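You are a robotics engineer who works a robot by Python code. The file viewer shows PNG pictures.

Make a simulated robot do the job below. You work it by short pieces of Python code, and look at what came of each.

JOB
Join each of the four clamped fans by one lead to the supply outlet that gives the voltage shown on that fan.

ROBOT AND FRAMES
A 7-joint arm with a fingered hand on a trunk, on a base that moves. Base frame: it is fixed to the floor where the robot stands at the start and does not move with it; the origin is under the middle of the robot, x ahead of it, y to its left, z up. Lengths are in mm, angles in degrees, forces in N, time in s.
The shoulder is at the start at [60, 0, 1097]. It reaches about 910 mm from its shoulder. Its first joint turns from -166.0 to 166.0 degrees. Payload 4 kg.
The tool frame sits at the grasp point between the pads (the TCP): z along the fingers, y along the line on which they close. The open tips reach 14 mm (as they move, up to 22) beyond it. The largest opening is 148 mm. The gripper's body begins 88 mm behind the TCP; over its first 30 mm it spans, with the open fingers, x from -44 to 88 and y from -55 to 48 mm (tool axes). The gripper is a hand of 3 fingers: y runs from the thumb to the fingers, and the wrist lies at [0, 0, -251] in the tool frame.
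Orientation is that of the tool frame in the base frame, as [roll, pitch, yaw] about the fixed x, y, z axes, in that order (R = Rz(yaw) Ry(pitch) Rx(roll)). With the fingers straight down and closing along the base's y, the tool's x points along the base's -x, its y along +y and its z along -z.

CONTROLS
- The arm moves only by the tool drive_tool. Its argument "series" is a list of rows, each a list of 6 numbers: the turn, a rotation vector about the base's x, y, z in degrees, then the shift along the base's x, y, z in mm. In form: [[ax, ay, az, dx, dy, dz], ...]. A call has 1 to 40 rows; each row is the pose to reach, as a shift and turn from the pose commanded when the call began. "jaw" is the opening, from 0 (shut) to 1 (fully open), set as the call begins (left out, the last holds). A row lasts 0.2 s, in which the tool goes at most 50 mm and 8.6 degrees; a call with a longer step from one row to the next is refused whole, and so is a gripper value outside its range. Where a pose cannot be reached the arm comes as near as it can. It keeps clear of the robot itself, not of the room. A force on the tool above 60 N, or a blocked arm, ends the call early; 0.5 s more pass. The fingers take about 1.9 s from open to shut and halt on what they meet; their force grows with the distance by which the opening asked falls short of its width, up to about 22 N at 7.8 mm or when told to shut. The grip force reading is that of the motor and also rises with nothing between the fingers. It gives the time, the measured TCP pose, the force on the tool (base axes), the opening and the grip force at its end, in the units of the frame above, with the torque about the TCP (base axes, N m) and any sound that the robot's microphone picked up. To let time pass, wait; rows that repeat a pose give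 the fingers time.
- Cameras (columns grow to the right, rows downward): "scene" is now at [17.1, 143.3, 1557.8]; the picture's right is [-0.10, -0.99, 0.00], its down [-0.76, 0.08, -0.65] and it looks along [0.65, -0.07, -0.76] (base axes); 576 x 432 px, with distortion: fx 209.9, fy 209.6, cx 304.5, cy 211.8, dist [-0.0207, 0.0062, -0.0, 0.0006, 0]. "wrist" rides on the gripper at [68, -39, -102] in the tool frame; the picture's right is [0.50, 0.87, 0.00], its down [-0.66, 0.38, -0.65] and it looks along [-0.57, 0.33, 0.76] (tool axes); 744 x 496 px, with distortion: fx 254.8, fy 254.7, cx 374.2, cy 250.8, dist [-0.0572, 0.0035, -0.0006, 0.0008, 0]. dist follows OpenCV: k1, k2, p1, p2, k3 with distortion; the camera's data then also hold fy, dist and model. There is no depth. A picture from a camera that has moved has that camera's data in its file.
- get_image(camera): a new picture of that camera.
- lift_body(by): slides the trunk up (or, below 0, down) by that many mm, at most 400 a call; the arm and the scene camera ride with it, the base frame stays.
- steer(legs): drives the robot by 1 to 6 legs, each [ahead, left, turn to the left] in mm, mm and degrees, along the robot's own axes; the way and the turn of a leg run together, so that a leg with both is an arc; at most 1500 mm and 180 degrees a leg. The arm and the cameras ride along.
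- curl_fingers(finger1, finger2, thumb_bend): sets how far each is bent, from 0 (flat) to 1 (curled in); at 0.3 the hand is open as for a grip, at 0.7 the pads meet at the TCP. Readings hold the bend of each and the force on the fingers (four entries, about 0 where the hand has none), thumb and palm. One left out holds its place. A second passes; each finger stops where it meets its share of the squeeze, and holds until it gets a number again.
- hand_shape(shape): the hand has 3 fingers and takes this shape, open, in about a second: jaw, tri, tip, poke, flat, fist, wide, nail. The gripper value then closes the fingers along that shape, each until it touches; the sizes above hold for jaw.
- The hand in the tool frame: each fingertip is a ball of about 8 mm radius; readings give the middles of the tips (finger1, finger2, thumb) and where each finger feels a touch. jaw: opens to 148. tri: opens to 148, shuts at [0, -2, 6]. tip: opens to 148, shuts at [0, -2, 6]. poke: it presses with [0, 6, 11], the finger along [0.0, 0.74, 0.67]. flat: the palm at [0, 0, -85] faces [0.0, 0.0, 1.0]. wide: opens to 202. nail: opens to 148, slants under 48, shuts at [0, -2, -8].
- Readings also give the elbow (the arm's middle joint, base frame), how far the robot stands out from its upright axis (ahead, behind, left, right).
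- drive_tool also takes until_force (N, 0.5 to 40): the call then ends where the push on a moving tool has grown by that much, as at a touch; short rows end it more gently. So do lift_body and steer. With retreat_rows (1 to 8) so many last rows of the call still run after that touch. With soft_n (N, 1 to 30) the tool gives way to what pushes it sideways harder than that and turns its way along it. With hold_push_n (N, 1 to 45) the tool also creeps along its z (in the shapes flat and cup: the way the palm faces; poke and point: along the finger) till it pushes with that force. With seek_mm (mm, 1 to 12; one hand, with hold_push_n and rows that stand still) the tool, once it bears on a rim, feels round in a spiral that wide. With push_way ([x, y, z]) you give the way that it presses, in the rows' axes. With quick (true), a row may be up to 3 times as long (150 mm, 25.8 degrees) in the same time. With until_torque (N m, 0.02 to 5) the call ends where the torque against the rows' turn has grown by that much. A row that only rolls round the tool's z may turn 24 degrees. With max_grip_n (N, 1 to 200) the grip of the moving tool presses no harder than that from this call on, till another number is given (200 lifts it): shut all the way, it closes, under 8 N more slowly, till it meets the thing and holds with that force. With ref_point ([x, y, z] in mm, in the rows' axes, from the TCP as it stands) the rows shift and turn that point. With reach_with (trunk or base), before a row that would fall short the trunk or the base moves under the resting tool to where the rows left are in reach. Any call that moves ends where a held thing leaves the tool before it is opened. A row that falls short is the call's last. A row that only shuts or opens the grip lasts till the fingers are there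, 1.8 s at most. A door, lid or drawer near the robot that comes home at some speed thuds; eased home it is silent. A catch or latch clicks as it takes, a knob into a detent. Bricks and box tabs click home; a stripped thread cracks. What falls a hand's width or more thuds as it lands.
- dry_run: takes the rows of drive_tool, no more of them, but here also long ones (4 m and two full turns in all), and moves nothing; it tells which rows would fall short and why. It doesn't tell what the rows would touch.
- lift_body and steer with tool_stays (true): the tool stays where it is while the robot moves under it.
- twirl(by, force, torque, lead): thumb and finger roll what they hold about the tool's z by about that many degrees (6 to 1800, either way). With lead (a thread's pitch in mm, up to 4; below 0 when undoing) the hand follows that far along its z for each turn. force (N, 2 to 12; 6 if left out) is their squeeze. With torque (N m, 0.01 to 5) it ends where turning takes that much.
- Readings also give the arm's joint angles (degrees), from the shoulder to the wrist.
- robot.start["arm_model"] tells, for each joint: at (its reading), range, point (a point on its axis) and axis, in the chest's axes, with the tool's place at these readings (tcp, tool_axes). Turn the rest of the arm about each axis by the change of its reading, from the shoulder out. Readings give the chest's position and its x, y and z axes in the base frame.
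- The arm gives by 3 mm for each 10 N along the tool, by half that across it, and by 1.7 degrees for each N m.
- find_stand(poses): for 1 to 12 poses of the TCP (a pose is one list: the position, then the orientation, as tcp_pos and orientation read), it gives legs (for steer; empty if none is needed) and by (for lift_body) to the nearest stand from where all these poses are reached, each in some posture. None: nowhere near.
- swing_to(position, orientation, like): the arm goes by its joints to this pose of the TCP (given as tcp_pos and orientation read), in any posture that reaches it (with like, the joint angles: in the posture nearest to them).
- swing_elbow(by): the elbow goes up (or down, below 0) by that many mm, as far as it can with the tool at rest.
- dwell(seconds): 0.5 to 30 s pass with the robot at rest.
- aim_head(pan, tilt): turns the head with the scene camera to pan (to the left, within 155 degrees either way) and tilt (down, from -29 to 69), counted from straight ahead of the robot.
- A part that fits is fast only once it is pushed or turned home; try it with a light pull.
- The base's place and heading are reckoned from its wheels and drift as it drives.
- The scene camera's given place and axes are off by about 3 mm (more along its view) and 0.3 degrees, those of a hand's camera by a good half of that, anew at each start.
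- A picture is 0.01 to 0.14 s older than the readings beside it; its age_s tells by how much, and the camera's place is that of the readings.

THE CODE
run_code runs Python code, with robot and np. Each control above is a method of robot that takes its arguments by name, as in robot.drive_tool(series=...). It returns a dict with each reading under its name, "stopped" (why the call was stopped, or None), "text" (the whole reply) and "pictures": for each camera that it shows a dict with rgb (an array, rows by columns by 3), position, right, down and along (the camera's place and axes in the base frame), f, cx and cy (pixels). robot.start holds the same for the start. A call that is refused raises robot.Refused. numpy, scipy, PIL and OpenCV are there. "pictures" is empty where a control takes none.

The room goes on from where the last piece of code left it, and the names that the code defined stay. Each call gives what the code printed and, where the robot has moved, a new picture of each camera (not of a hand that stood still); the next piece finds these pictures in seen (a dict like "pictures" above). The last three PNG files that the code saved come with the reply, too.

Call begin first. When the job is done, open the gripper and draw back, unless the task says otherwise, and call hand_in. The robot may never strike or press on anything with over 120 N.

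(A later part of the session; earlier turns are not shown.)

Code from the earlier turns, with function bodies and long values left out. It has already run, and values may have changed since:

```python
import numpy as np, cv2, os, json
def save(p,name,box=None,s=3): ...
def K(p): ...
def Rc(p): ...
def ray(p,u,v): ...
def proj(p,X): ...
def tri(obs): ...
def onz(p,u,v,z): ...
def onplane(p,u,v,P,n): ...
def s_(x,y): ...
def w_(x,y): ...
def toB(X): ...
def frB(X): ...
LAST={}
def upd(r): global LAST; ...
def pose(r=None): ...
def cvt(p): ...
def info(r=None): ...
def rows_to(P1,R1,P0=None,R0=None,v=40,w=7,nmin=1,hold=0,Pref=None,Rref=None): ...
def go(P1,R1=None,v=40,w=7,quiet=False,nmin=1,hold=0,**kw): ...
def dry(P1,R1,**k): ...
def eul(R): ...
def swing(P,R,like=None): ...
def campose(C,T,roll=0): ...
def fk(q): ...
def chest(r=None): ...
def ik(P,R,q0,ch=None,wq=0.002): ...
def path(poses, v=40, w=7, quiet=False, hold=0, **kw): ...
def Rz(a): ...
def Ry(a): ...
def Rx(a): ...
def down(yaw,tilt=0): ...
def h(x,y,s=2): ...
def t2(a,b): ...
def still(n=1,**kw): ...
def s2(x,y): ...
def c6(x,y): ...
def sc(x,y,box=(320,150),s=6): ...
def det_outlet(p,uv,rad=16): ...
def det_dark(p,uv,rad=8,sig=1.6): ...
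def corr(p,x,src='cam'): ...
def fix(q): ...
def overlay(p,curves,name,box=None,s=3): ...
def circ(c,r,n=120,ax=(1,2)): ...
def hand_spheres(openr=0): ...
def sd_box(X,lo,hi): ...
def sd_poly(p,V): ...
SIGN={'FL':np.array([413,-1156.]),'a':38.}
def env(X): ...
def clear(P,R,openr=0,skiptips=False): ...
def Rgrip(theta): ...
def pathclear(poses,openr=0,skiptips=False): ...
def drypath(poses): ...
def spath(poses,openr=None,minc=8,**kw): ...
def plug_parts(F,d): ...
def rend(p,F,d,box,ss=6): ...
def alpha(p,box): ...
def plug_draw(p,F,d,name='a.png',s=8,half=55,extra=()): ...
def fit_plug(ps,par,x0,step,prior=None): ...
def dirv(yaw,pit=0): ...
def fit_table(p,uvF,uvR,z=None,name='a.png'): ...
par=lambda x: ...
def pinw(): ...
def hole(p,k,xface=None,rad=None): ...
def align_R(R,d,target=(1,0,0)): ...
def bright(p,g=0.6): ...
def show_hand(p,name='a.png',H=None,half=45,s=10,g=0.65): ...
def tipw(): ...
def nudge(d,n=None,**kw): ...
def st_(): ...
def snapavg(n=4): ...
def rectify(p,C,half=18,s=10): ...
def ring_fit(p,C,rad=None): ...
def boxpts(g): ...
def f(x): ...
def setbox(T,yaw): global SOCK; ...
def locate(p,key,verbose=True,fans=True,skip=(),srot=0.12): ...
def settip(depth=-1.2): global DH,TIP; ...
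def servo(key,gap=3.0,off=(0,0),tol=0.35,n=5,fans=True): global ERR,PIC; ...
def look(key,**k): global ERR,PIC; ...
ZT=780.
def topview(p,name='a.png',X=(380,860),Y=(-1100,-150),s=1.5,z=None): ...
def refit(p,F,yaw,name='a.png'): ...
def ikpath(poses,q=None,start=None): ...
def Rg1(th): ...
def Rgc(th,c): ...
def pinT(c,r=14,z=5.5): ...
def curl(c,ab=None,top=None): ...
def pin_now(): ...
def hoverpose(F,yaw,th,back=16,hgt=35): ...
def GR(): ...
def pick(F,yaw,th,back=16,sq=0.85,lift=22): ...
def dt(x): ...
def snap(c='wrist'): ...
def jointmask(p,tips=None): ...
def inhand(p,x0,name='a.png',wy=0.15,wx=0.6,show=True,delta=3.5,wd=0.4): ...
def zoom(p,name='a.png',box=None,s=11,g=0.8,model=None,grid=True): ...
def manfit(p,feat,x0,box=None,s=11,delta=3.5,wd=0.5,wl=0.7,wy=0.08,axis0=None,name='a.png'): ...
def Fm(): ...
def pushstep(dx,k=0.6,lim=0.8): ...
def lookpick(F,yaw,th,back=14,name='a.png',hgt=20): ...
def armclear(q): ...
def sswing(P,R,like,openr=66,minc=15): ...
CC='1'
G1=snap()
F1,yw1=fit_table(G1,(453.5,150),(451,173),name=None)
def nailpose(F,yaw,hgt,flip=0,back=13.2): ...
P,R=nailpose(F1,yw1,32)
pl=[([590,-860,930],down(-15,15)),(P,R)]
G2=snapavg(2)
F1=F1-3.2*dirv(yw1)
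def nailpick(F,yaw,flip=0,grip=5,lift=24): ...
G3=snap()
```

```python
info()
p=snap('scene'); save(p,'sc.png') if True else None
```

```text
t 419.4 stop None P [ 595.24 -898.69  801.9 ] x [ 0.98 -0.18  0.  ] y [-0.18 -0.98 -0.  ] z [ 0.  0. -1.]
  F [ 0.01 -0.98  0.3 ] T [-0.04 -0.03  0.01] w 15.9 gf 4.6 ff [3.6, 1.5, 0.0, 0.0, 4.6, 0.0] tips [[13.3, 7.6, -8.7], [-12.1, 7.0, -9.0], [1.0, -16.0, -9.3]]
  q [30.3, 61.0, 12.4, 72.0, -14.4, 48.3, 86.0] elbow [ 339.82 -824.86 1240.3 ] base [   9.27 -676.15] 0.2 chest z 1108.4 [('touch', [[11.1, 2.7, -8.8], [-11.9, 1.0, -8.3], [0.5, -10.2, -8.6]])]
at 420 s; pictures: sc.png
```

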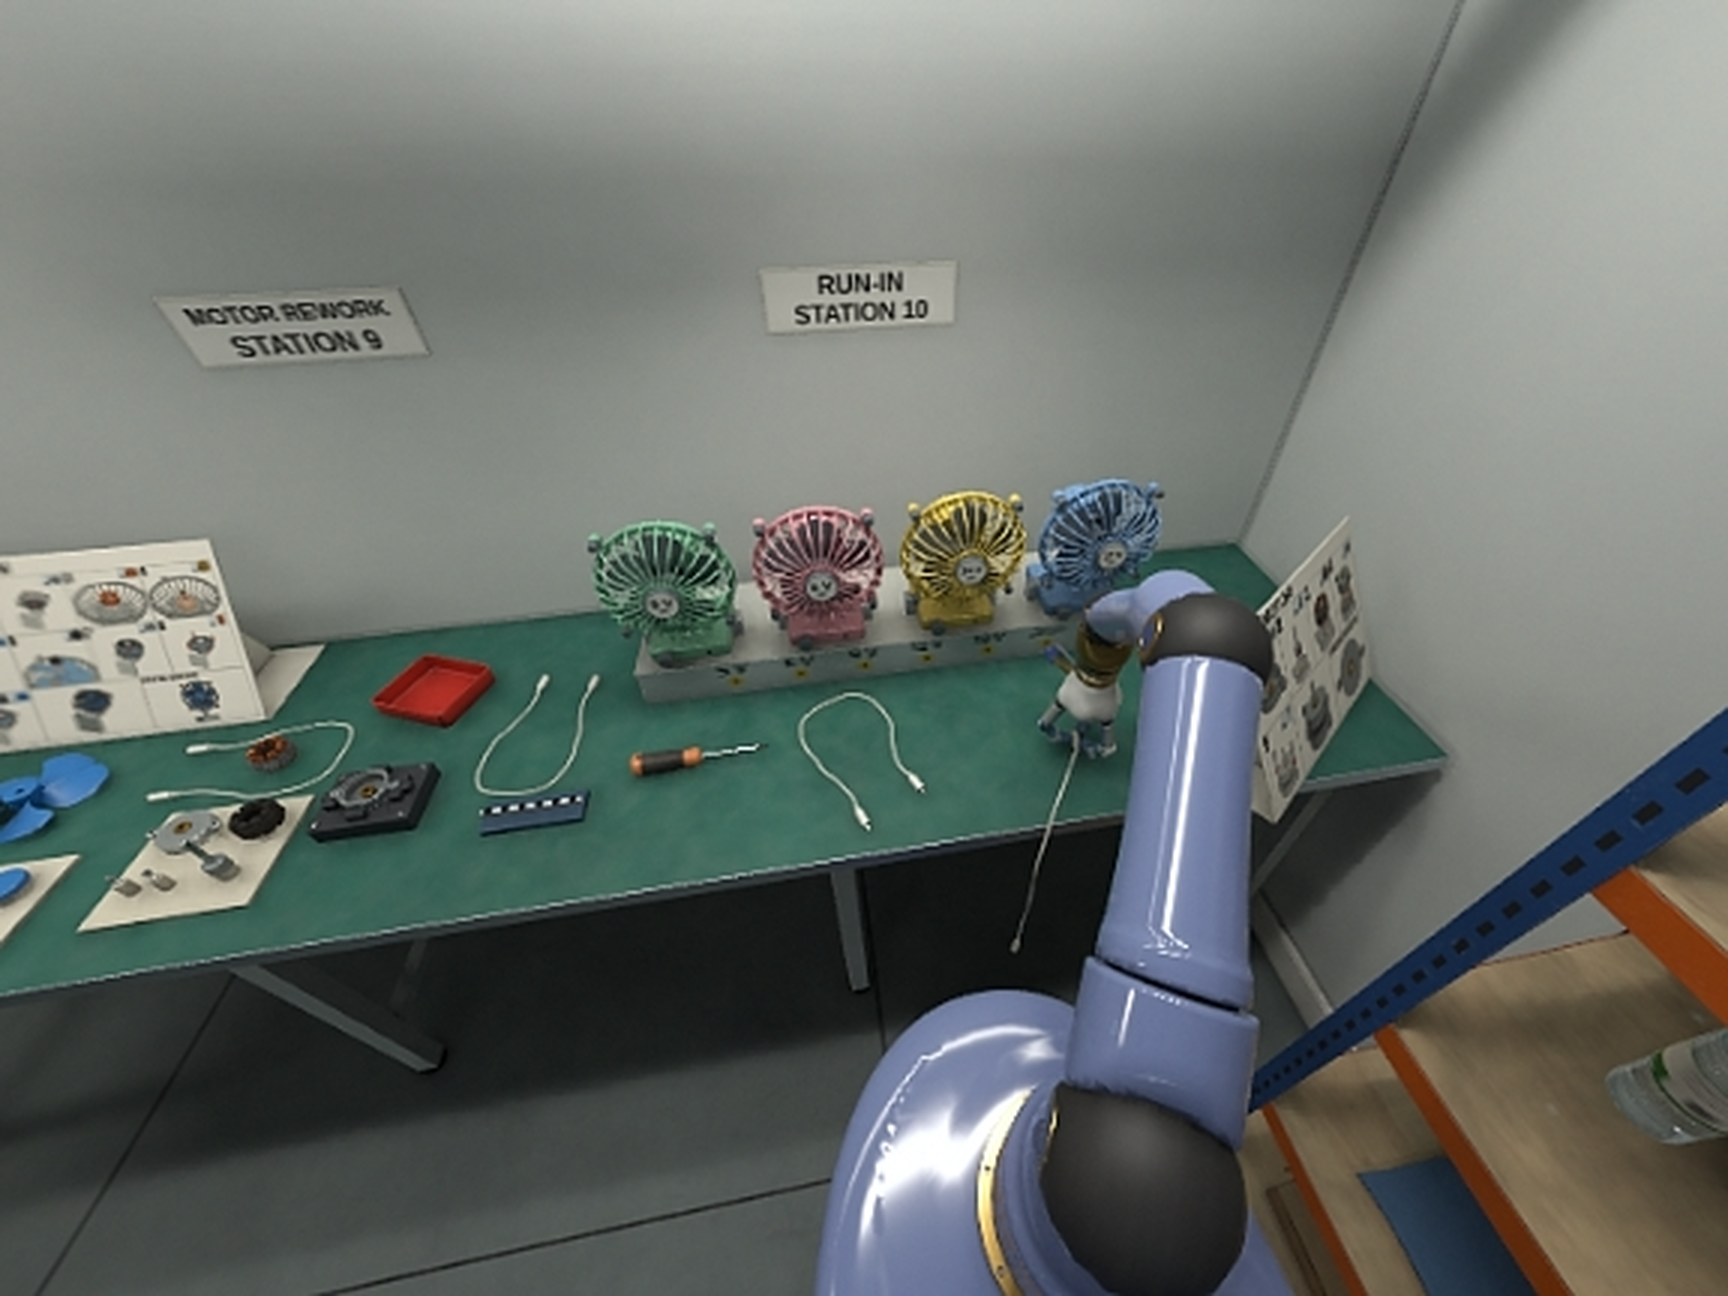

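```python
P0,R0=pose()
print(P0,R0)
print(SIGN)
Rup=Ry(-75)@R0
poses=[(np.array([590,-890,900.]),R0),(np.array([560,-860,1100.]),Ry(-20)@R0),(np.array([540,-840,1300.]),Ry(-55)@R0),(np.array([540,-840,1440.]),Rup)]
try:
    print(ikpath(poses))
except Exception as e: print(e)
for P,R in poses: print(clear(P,R))
p=snap('wrist'); save(p,'w.png',s=2)
import dis
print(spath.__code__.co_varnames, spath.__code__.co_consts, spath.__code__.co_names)
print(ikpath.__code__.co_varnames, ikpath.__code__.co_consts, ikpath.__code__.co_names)
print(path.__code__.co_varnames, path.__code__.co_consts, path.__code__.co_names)
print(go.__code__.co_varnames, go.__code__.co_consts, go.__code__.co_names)
```

```text
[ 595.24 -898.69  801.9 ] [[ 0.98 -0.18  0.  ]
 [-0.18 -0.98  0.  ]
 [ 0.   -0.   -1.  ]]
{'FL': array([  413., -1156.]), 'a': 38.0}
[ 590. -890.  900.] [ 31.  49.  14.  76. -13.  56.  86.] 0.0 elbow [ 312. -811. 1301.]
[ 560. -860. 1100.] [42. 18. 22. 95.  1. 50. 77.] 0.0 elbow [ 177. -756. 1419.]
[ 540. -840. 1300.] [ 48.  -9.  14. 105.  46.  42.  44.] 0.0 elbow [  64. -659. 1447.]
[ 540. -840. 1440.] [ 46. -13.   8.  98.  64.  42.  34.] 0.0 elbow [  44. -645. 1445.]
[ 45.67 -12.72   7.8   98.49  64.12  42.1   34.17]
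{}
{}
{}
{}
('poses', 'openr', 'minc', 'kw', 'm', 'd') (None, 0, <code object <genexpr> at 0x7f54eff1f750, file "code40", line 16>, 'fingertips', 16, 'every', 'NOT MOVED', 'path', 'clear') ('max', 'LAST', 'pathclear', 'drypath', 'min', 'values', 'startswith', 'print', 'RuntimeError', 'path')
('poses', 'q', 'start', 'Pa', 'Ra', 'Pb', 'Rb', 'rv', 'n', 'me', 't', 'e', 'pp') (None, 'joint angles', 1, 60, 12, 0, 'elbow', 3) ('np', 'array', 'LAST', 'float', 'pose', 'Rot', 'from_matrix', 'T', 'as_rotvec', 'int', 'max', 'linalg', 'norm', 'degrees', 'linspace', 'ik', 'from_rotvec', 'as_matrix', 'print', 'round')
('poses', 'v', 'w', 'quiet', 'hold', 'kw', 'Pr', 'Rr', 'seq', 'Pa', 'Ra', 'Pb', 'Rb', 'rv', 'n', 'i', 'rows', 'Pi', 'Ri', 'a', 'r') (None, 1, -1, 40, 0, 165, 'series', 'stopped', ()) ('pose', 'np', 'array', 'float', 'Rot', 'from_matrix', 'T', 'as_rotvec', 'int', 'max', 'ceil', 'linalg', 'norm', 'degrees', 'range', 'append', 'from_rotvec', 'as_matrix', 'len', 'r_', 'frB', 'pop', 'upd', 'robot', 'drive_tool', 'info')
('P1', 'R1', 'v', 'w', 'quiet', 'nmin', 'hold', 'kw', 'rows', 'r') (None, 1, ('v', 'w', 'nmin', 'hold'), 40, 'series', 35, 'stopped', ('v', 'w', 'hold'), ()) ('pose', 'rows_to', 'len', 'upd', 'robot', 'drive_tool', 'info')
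at 420 s; pictures: w.png
```

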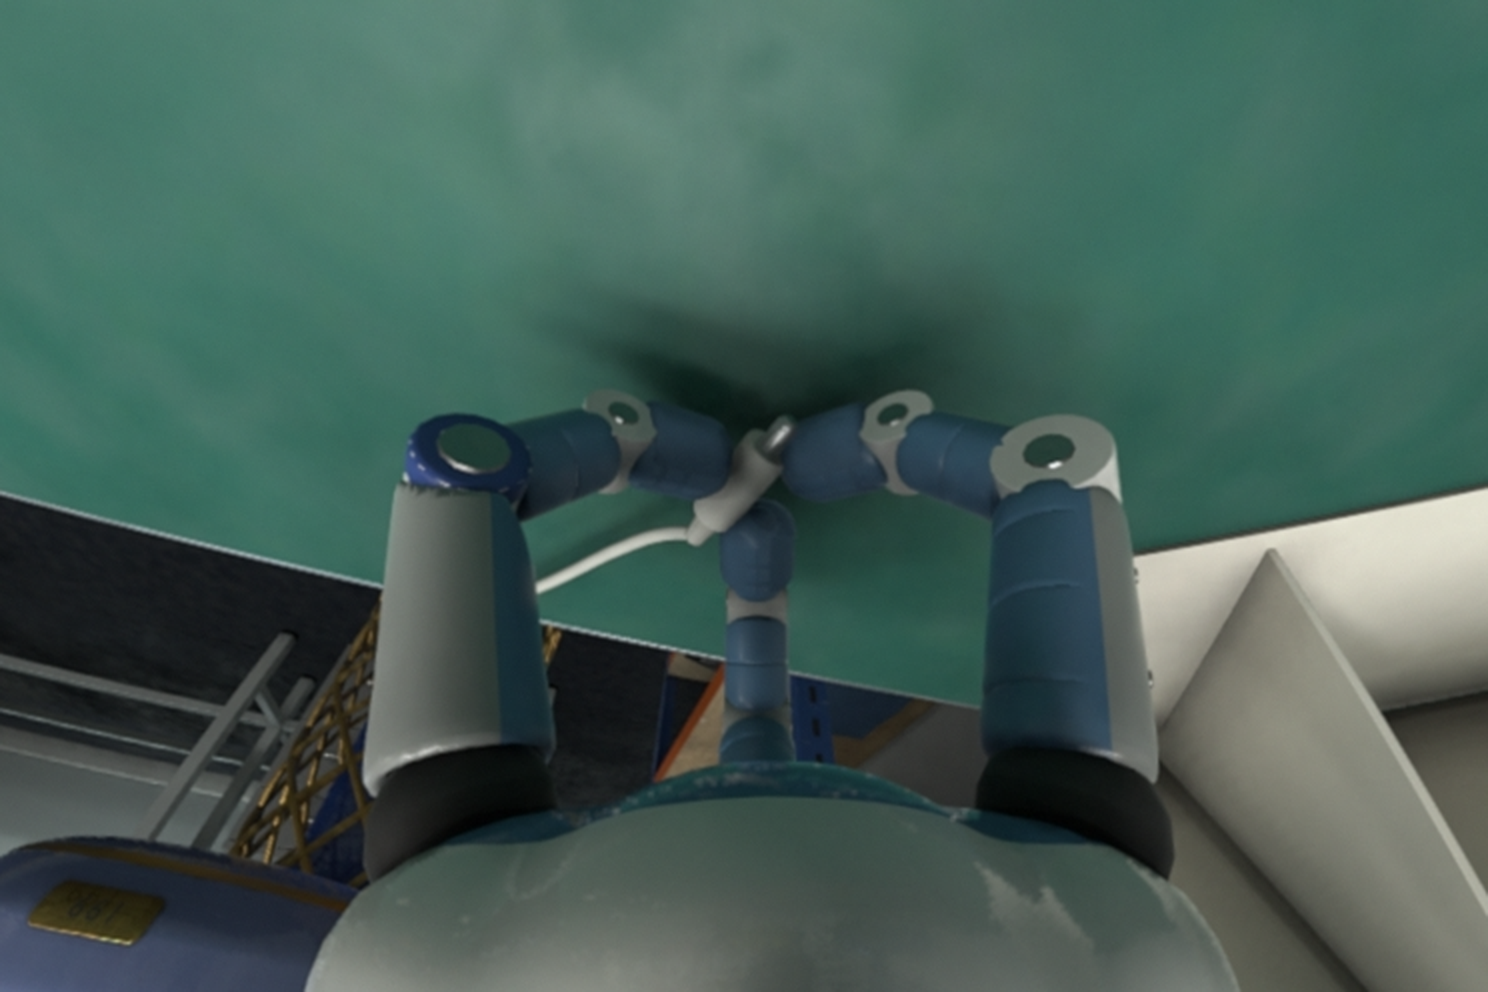

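```python
r=spath(poses[:2],v=20,w=4)
p=snap('scene'); save(p,'sc.png',box=(200,100,500,380),s=4)
```

```text
clear {'bench': 24.7}
t 423.3 stop None P [ 560.66 -858.17 1099.9 ] x [ 0.92 -0.18  0.34] y [-0.17 -0.98 -0.06] z [ 0.34 -0.   -0.94]
  F [0.46 0.57 0.2 ] T [-0.   -0.03 -0.03] w 17.0 gf 5.1 ff [3.6, 1.7, 0.1, 0.1, 5.1, 0.0] tips [[13.5, 7.2, -9.5], [-12.7, 6.6, -9.2], [1.0, -16.0, -9.3]]
  q [41.4, 17.8, 21.1, 94.4, 1.3, 50.4, 77.8] elbow [ 177.52 -754.22 1417.5 ] base [   9.27 -676.15] 0.2 chest z 1108.3 [('touch', [[10.9, 2.2, -8.3], [-12.3, 0.3, -7.2], [-0.5, -10.0, -8.1]])]
at 424 s; pictures: scene, wrist, sc.png
```

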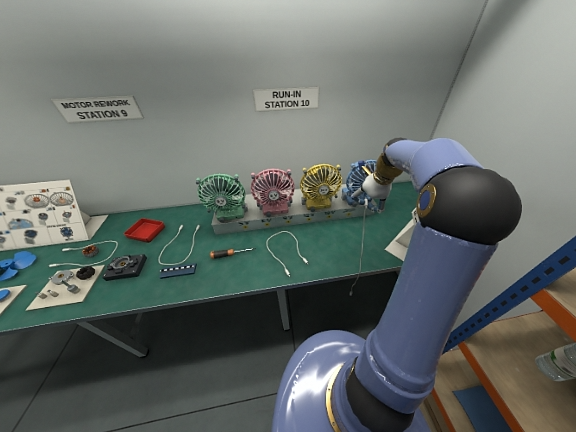

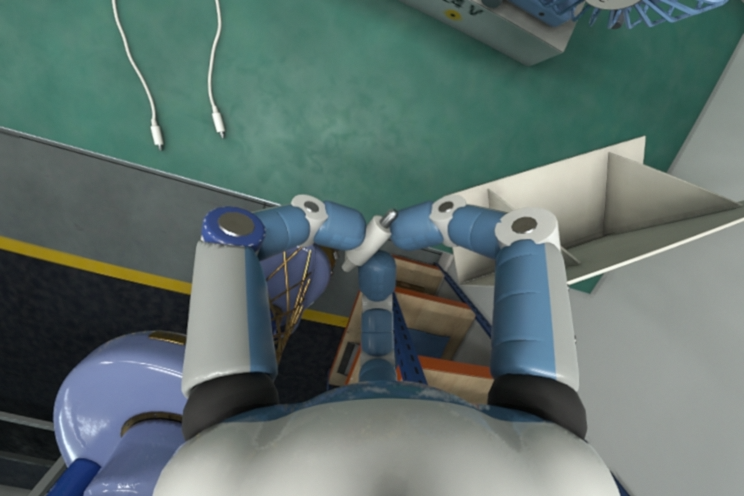

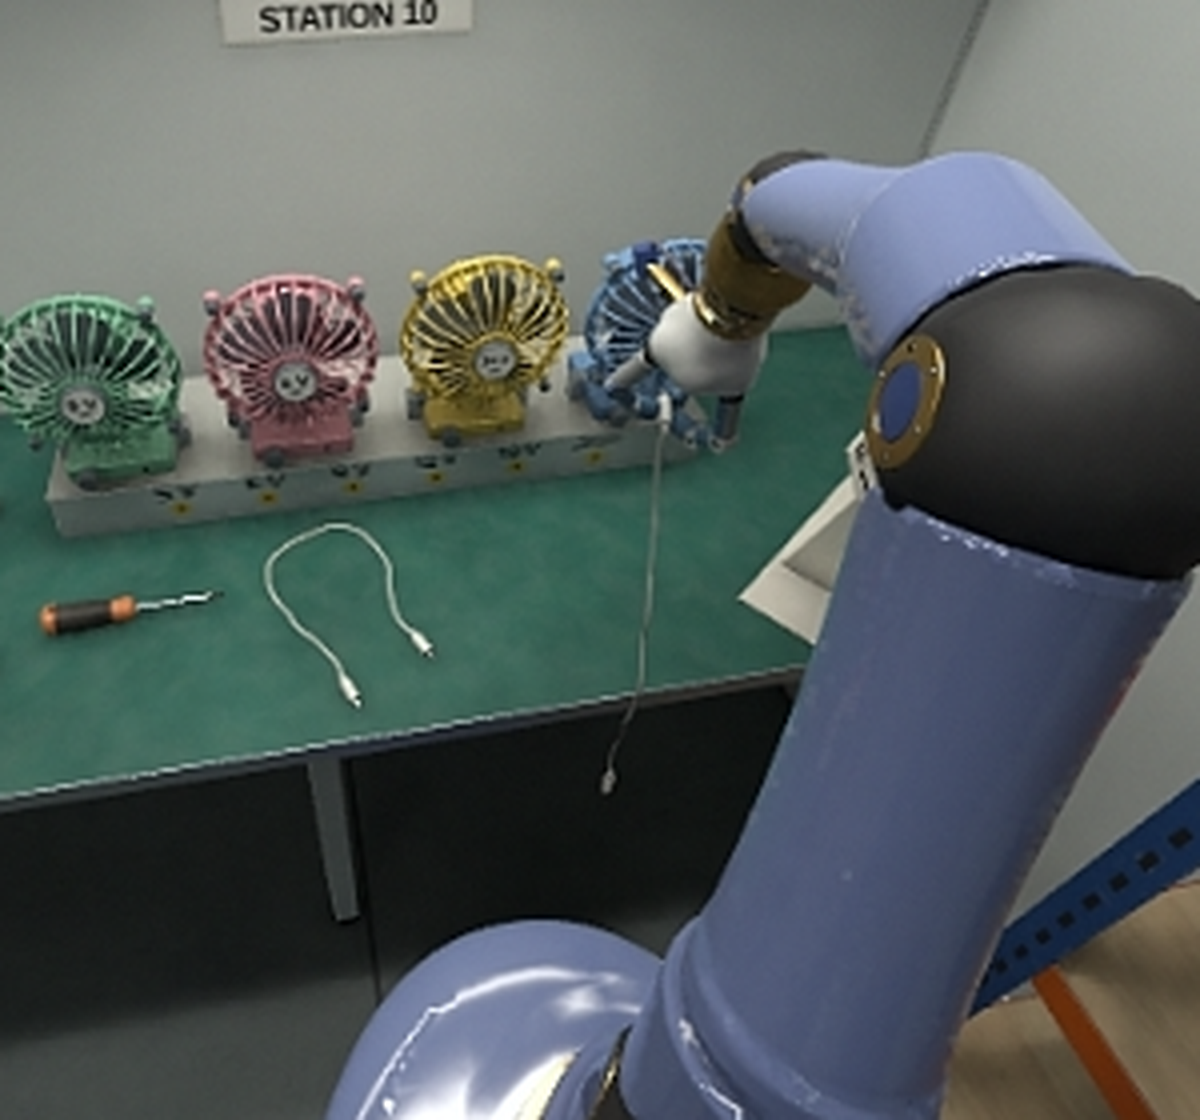

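```python
u,v=200+607/4,100+790/4
for X in (440,460,475,490): print(X,onplane(p,u,v,np.array([X,0,0.]),np.array([1.,0,0])))
r=spath(poses[2:3],v=16,w=4)
p=snap('scene'); save(p,'sc.png',box=(200,60,500,380),s=4)
```

```text
440 [ 440.   -832.92  636.82]
460 [ 460.   -847.25  590.88]
475 [ 475.   -858.01  556.43]
490 [ 490.   -868.76  521.98]
clear {}
t 428.5 stop None P [ 538.95 -840.76 1300.3 ] x [ 0.56 -0.18  0.81] y [-0.1  -0.98 -0.15] z [ 0.82  0.   -0.57]
  F [-0.24 -0.55 -0.1 ] T [ 0.05 -0.    0.01] w 17.0 gf 5.1 ff [3.5, 1.8, 0.1, 0.0, 5.1, 0.0] tips [[13.5, 7.2, -9.5], [-12.7, 6.6, -9.2], [1.0, -16.0, -9.3]]
  q [50.6, -8.4, 16.1, 105.1, 46.4, 42.5, 43.1] elbow [  66.03 -656.22 1446.8 ] base [   9.27 -676.15] 0.2 chest z 1108.3 [('touch', [[11.4, 1.9, -7.6], [-13.1, 0.0, -8.1], [-0.4, -9.7, -7.9]])]
at 429 s; pictures: scene, wrist, sc.png
```

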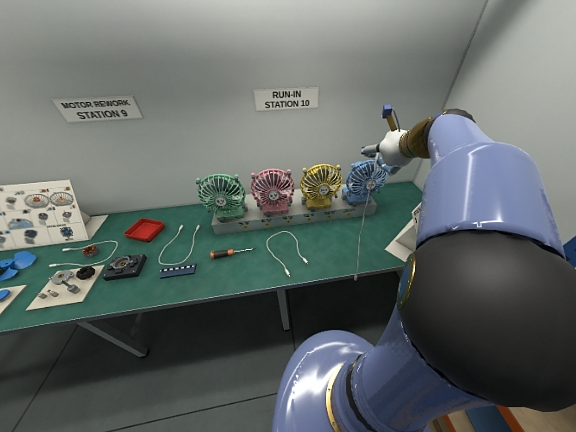

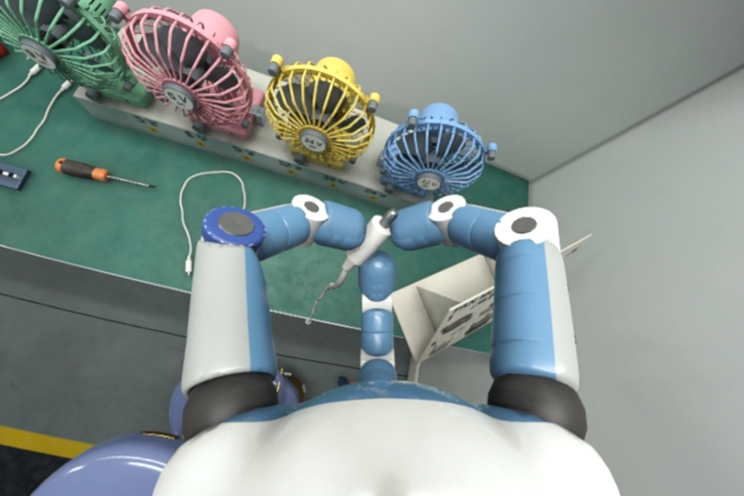

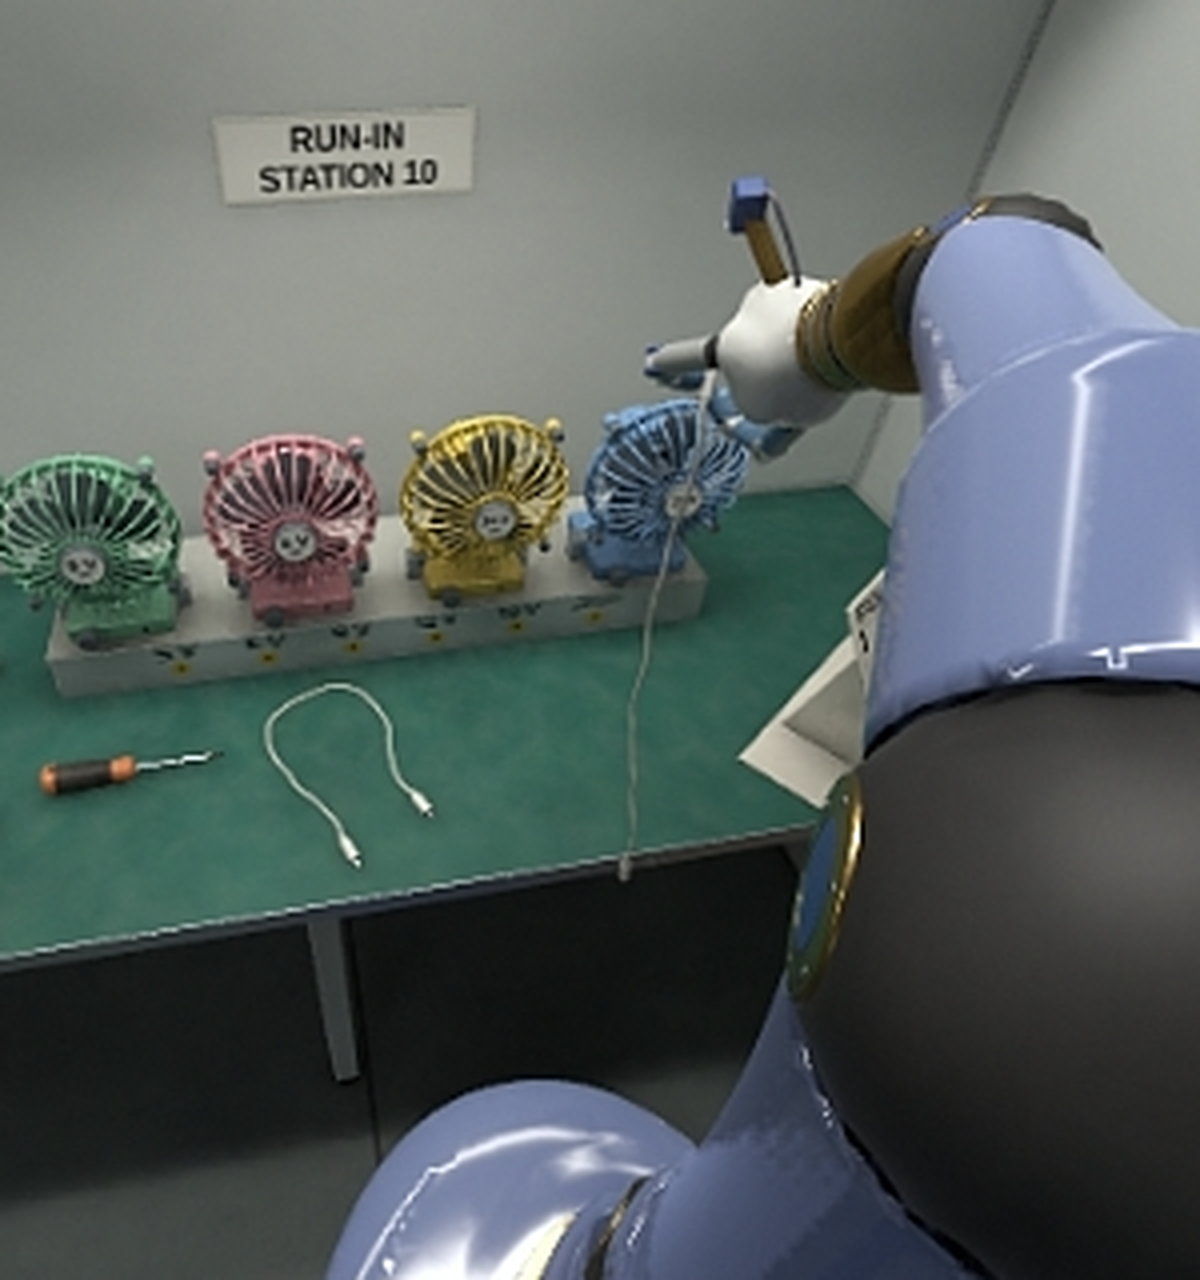

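```python
w=snap('wrist')
print(tri([(p,200+625/4,60+872/4),(w,309,322)]))
r=spath([(np.array([500,-840,1380.]),Ry(-65)@R0)],v=8,w=3)
r=spath([(np.array([640,-990,1380.]),Ry(-65)@R0)],v=10,w=3)
upd(robot.dwell(seconds=2))
p=snap('scene'); save(p,'sc.png',box=(250,60,500,330),s=4)
```

```text
(array([ 467.35, -843.03,  758.75]), array([0.59, 0.59]))
clear {}
t 432.2 stop None P [ 500.39 -842.47 1379.4 ] x [ 0.41 -0.18  0.89] y [-0.08 -0.98 -0.16] z [ 0.91 -0.   -0.42]
  F [ 0.6   1.16 -0.3 ] T [ 0.03 -0.   -0.01] w 16.3 gf 5.0 ff [3.2, 1.9, 0.1, 0.0, 4.8, 0.0] tips [[12.3, 7.9, -8.8], [-12.7, 6.6, -9.2], [1.0, -16.0, -9.3]]
  q [54.5, -16.5, 11.3, 105.2, 58.8, 49.2, 35.2] elbow [  36.13 -621.83 1440.3 ] base [   9.27 -676.15] 0.2 chest z 1108.6 [('touch', [[10.5, 1.8, -7.4], [-12.8, 0.5, -7.7], [0.1, -10.7, -8.6]])]
clear {}
t 437.1 stop None P [ 640.71 -988.86 1379.3 ] x [ 0.42 -0.18  0.89] y [-0.08 -0.98 -0.16] z [ 0.91 -0.   -0.42]
  F [-0.35 -0.07 -0.6 ] T [ 0.    0.   -0.02] w 16.3 gf 4.5 ff [3.4, 1.8, 0.1, 0.0, 4.7, 0.0] tips [[13.1, 6.9, -8.7], [-12.7, 6.6, -9.2], [1.0, -16.0, -9.3]]
  q [49.5, 20.5, 11.0, 63.2, 45.3, 49.9, 44.3] elbow [ 172.88 -784.75 1409.9 ] base [   9.27 -676.15] 0.2 chest z 1108.6 [('touch', [[10.6, 1.8, -8.0], [-13.2, 1.4, -8.1], [0.2, -9.4, -8.8]])]
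at 439 s; pictures: scene, wrist, sc.png
```

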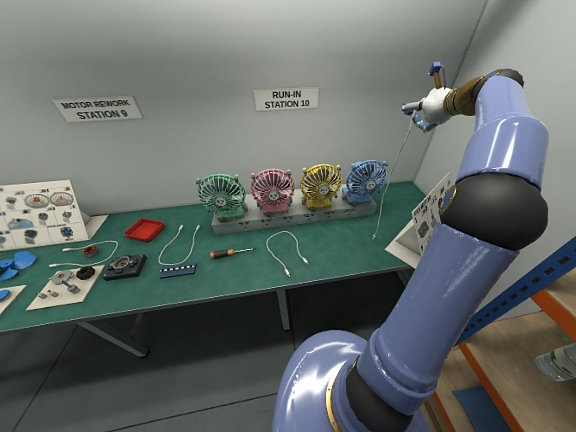

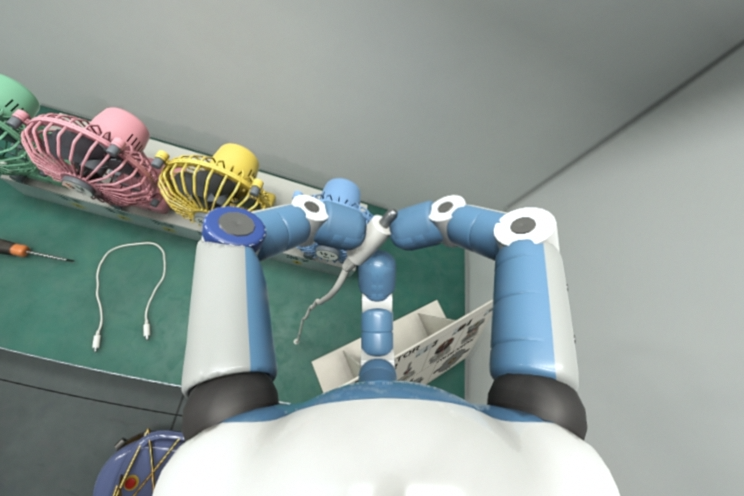

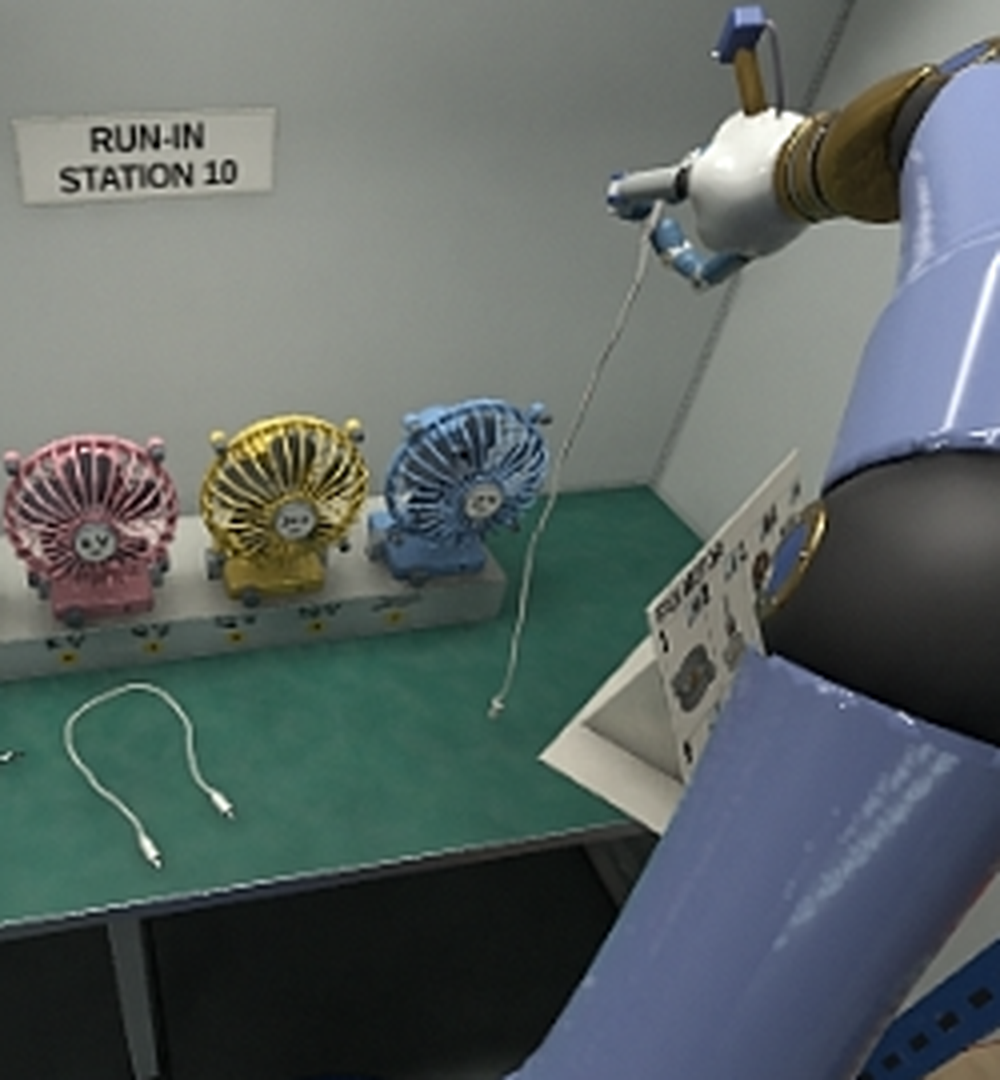

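```python
print(robot.start['arm_model'].keys() if isinstance(robot.start['arm_model'],dict) else robot.start['arm_model'])
try:
    print([j['range'] for j in robot.start['arm_model']['joints']])
except Exception as e: print(robot.start['arm_model'])
Rd=np.array([[1,0,0],[0,-1,0],[0,0,-1.]])
poses=[(np.array([680,-1065,1375.]),Rz(-10)@Ry(-65)@Rd),
(np.array([690,-1050,1330.]),Rz(-10)@Ry(-65)@Rd),
(np.array([725,-980,1250.]),Rz(-5)@Ry(-60)@Rd),
(np.array([710,-890,1160.]),Ry(-45)@Rz(30)@Rd),
(np.array([650,-825,1060.]),Ry(-20)@Rz(90)@Rd),
(np.array([560,-800,950.]),Ry(-5)@Rz(150)@Rd),
(np.array([480,-800,860.]),Rz(178)@Rd)]
ikpath(poses)
print(pathclear(poses) if True else '')
```

```text
dict_keys(['at', 'range', 'point', 'axis', 'slides', 'tcp', 'tool_axes'])
{'at': [40.47, -7.08, 0.07, 125.29, 0.0, 61.79, -130.4], 'range': [[-164.0, 164.0], [-84.0, 118.0], [-147.0, 147.0], [2.0, 147.0], [-164.0, 164.0], [-115.0, 115.0], [-172.0, 172.0]], 'point': [[60.0, 0.0, -161.7], [60.0, 0.0, 0.2], [50.5, 8.0, 100.4], [56.0, 3.4, 338.7], [138.6, -66.9, 322.0], [286.2, -192.5, 218.0], [286.2, -192.5, 148.0]], 'axis': [[0.0, 0.0, -1.0], [0.6491, 0.7607, 0.0], [-0.0938, 0.08, 0.9924], [0.6481, 0.7616, -0.0001], [0.671, -0.5711, -0.4728], [0.6481, 0.7616, -0.0001], [-0.0002, 0.0, -1.0]], 'slides': [False, False, False, False, False, False, False], 'tcp': [286.2, -192.5, -32.7], 'tool_axes': [[-1.0, -0.0001, 0.0002], [-0.0001, 1.0, 0.0], [-0.0002, 0.0, -1.0]]}
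[  680. -1065.  1375.] [44. 34.  4. 42. 36. 49. 49.] 0.0 elbow [ 226. -825. 1368.]
[  690. -1050.  1330.] [44. 30.  7. 57. 39. 39. 42.] 0.0 elbow [ 214. -812. 1382.]
[ 725. -980. 1250.] [39. 30. 10. 67. 38. 32. 39.] 0.0 elbow [ 228. -797. 1381.]
[ 710. -890. 1160.] [31. 28. 10. 77. 22. 35. 22.] 0.0 elbow [ 234. -771. 1388.]
[ 650. -825. 1060.] [ 26.  32.  14.  80.  -2.  50. -14.] 0.0 elbow [ 256. -758. 1377.]
[ 560. -800.  950.] [ 32.  35.  24.  96. -17.  48. -62.] 0.0 elbow [ 260. -781. 1367.]
[ 480. -800.  860.] [ 38.  38.  26. 112. -28.  36. -82.] 0.0 elbow [ 262. -807. 1353.]
{}
at 439 s; pictures: none, as the robot has not moved
```

```python
r=spath(poses[:1],v=10,w=3,quiet=True)
upd(robot.dwell(seconds=1.5))
r=spath(poses[1:],v=14,w=6)
p=snap('scene'); save(p,'sc.png',box=(250,130,450,310),s=5)
```

```text
clear {}
NOT MOVED {} would fall short: row 14 (row 14: joint 4 at its end (1 is at the shoulder); short by 32.0 mm and 179.0 degrees; another posture of the arm reaches the last pose; with reach_with the robot looks for a place from which the rows are in reach)
Traceback (most recent call last):
  File "code103", line 3, in <module>
    r=spath(poses[1:],v=14,w=6)
  File "code40", line 19, in spath
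    print('NOT MOVED',m,d);raise RuntimeError('path')
                           ^^^^^^^^^^^^^^^^^^^^^^^^^^
RuntimeError: path
at 443 s; pictures: scene, wrist
```

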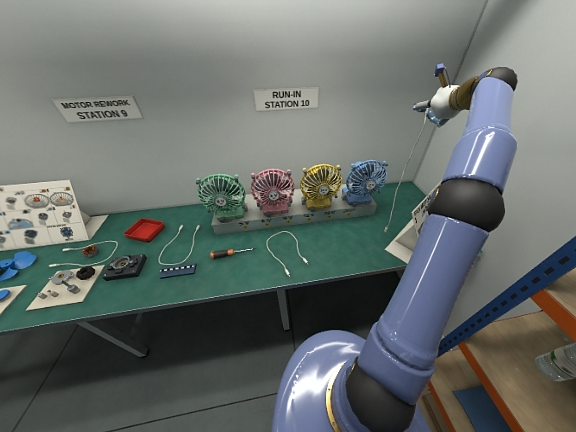

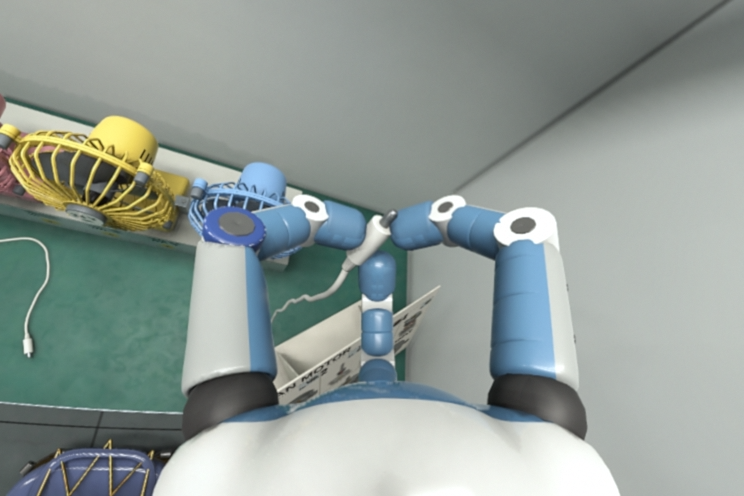

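```python
r=spath(poses[1:5],v=14,w=6,quiet=True)
r=spath(poses[5:],v=14,w=6)
p=snap('scene'); save(p,'sc.png',box=(250,130,450,310),s=5)
```

```text
clear {}
clear {}
t 454.7 stop None P [ 480.93 -799.38  860.2 ] x [-1.    0.03 -0.01] y [0.03 1.   0.  ] z [ 0.01  0.   -1.  ]
  F [0.13 0.05 0.1 ] T [-0.03  0.01 -0.06] w 16.3 gf 4.7 ff [3.2, 1.4, 0.0, 0.1, 4.7, 0.0] tips [[12.6, 7.2, -8.8], [-12.7, 6.6, -9.2], [1.0, -16.0, -9.3]]
  q [39.4, 38.5, 28.1, 111.9, -29.4, 36.3, -80.3] elbow [ 257.66 -813.08 1351.6 ] base [   9.27 -676.15] 0.2 chest z 1108.2 [('touch', [[10.2, 2.2, -8.6], [-11.7, 0.4, -5.3], [0.0, -10.6, -7.7]])]
at 455 s; pictures: scene, wrist, sc.png
```

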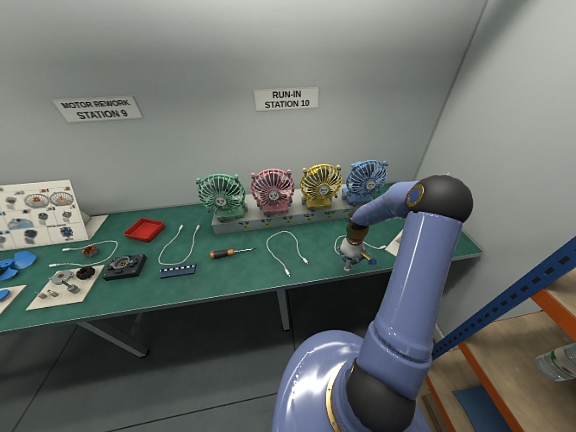

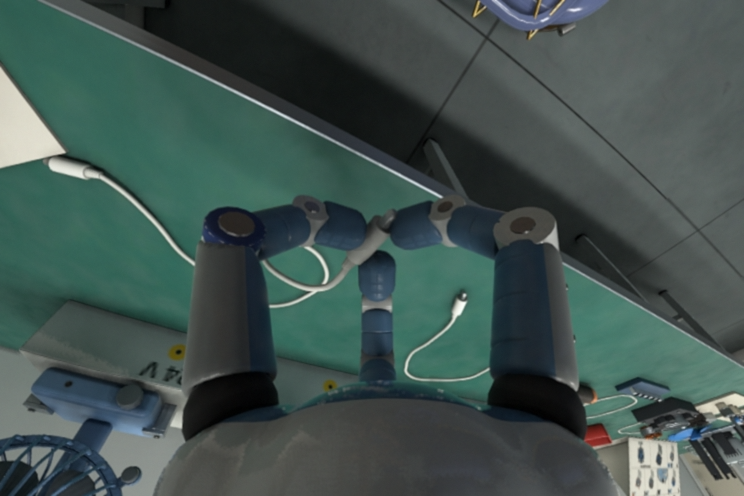

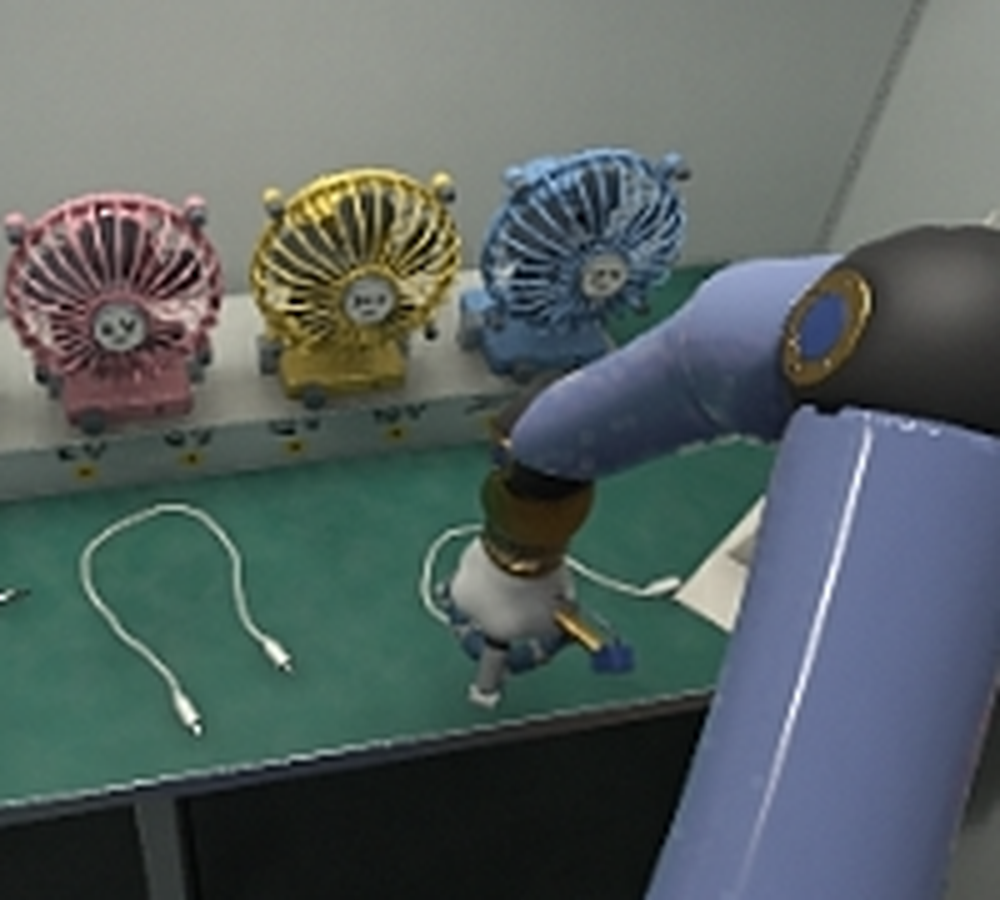

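```python
r=spath([(np.array([440,-790,820.]),Rz(178)@Rd),(np.array([410,-785,790.]),Rz(178)@Rd)],v=8,w=6,minc=3)
p=snap('scene'); save(p,'sc.png',box=(250,130,450,310),s=5)
w=snap('wrist'); save(w,'w.png',s=2)
```

```text
clear {'bench': 30.1}
t 457.8 stop None P [ 408.82 -785.69  788.8 ] x [-1.    0.04  0.  ] y [0.04 1.   0.  ] z [ 0.  0. -1.]
  F [-0.9  -0.59 -0.3 ] T [-0.03  0.01 -0.01] w 16.3 gf 4.5 ff [3.1, 1.6, 0.1, 0.1, 4.5, 0.1] tips [[12.6, 7.2, -8.8], [-12.7, 6.6, -9.2], [1.0, -16.0, -9.3]]
  q [33.3, 41.3, 17.1, 125.6, -38.0, 18.2, -71.5] elbow [ 278.33 -802.33 1335.3 ] base [   9.27 -676.15] 0.2 chest z 1108.2 [('touch', [[10.3, 2.2, -7.1], [-12.2, 0.2, -5.9], [0.0, -9.9, -7.9]])]
at 458 s; pictures: scene, wrist, sc.png, w.png
```

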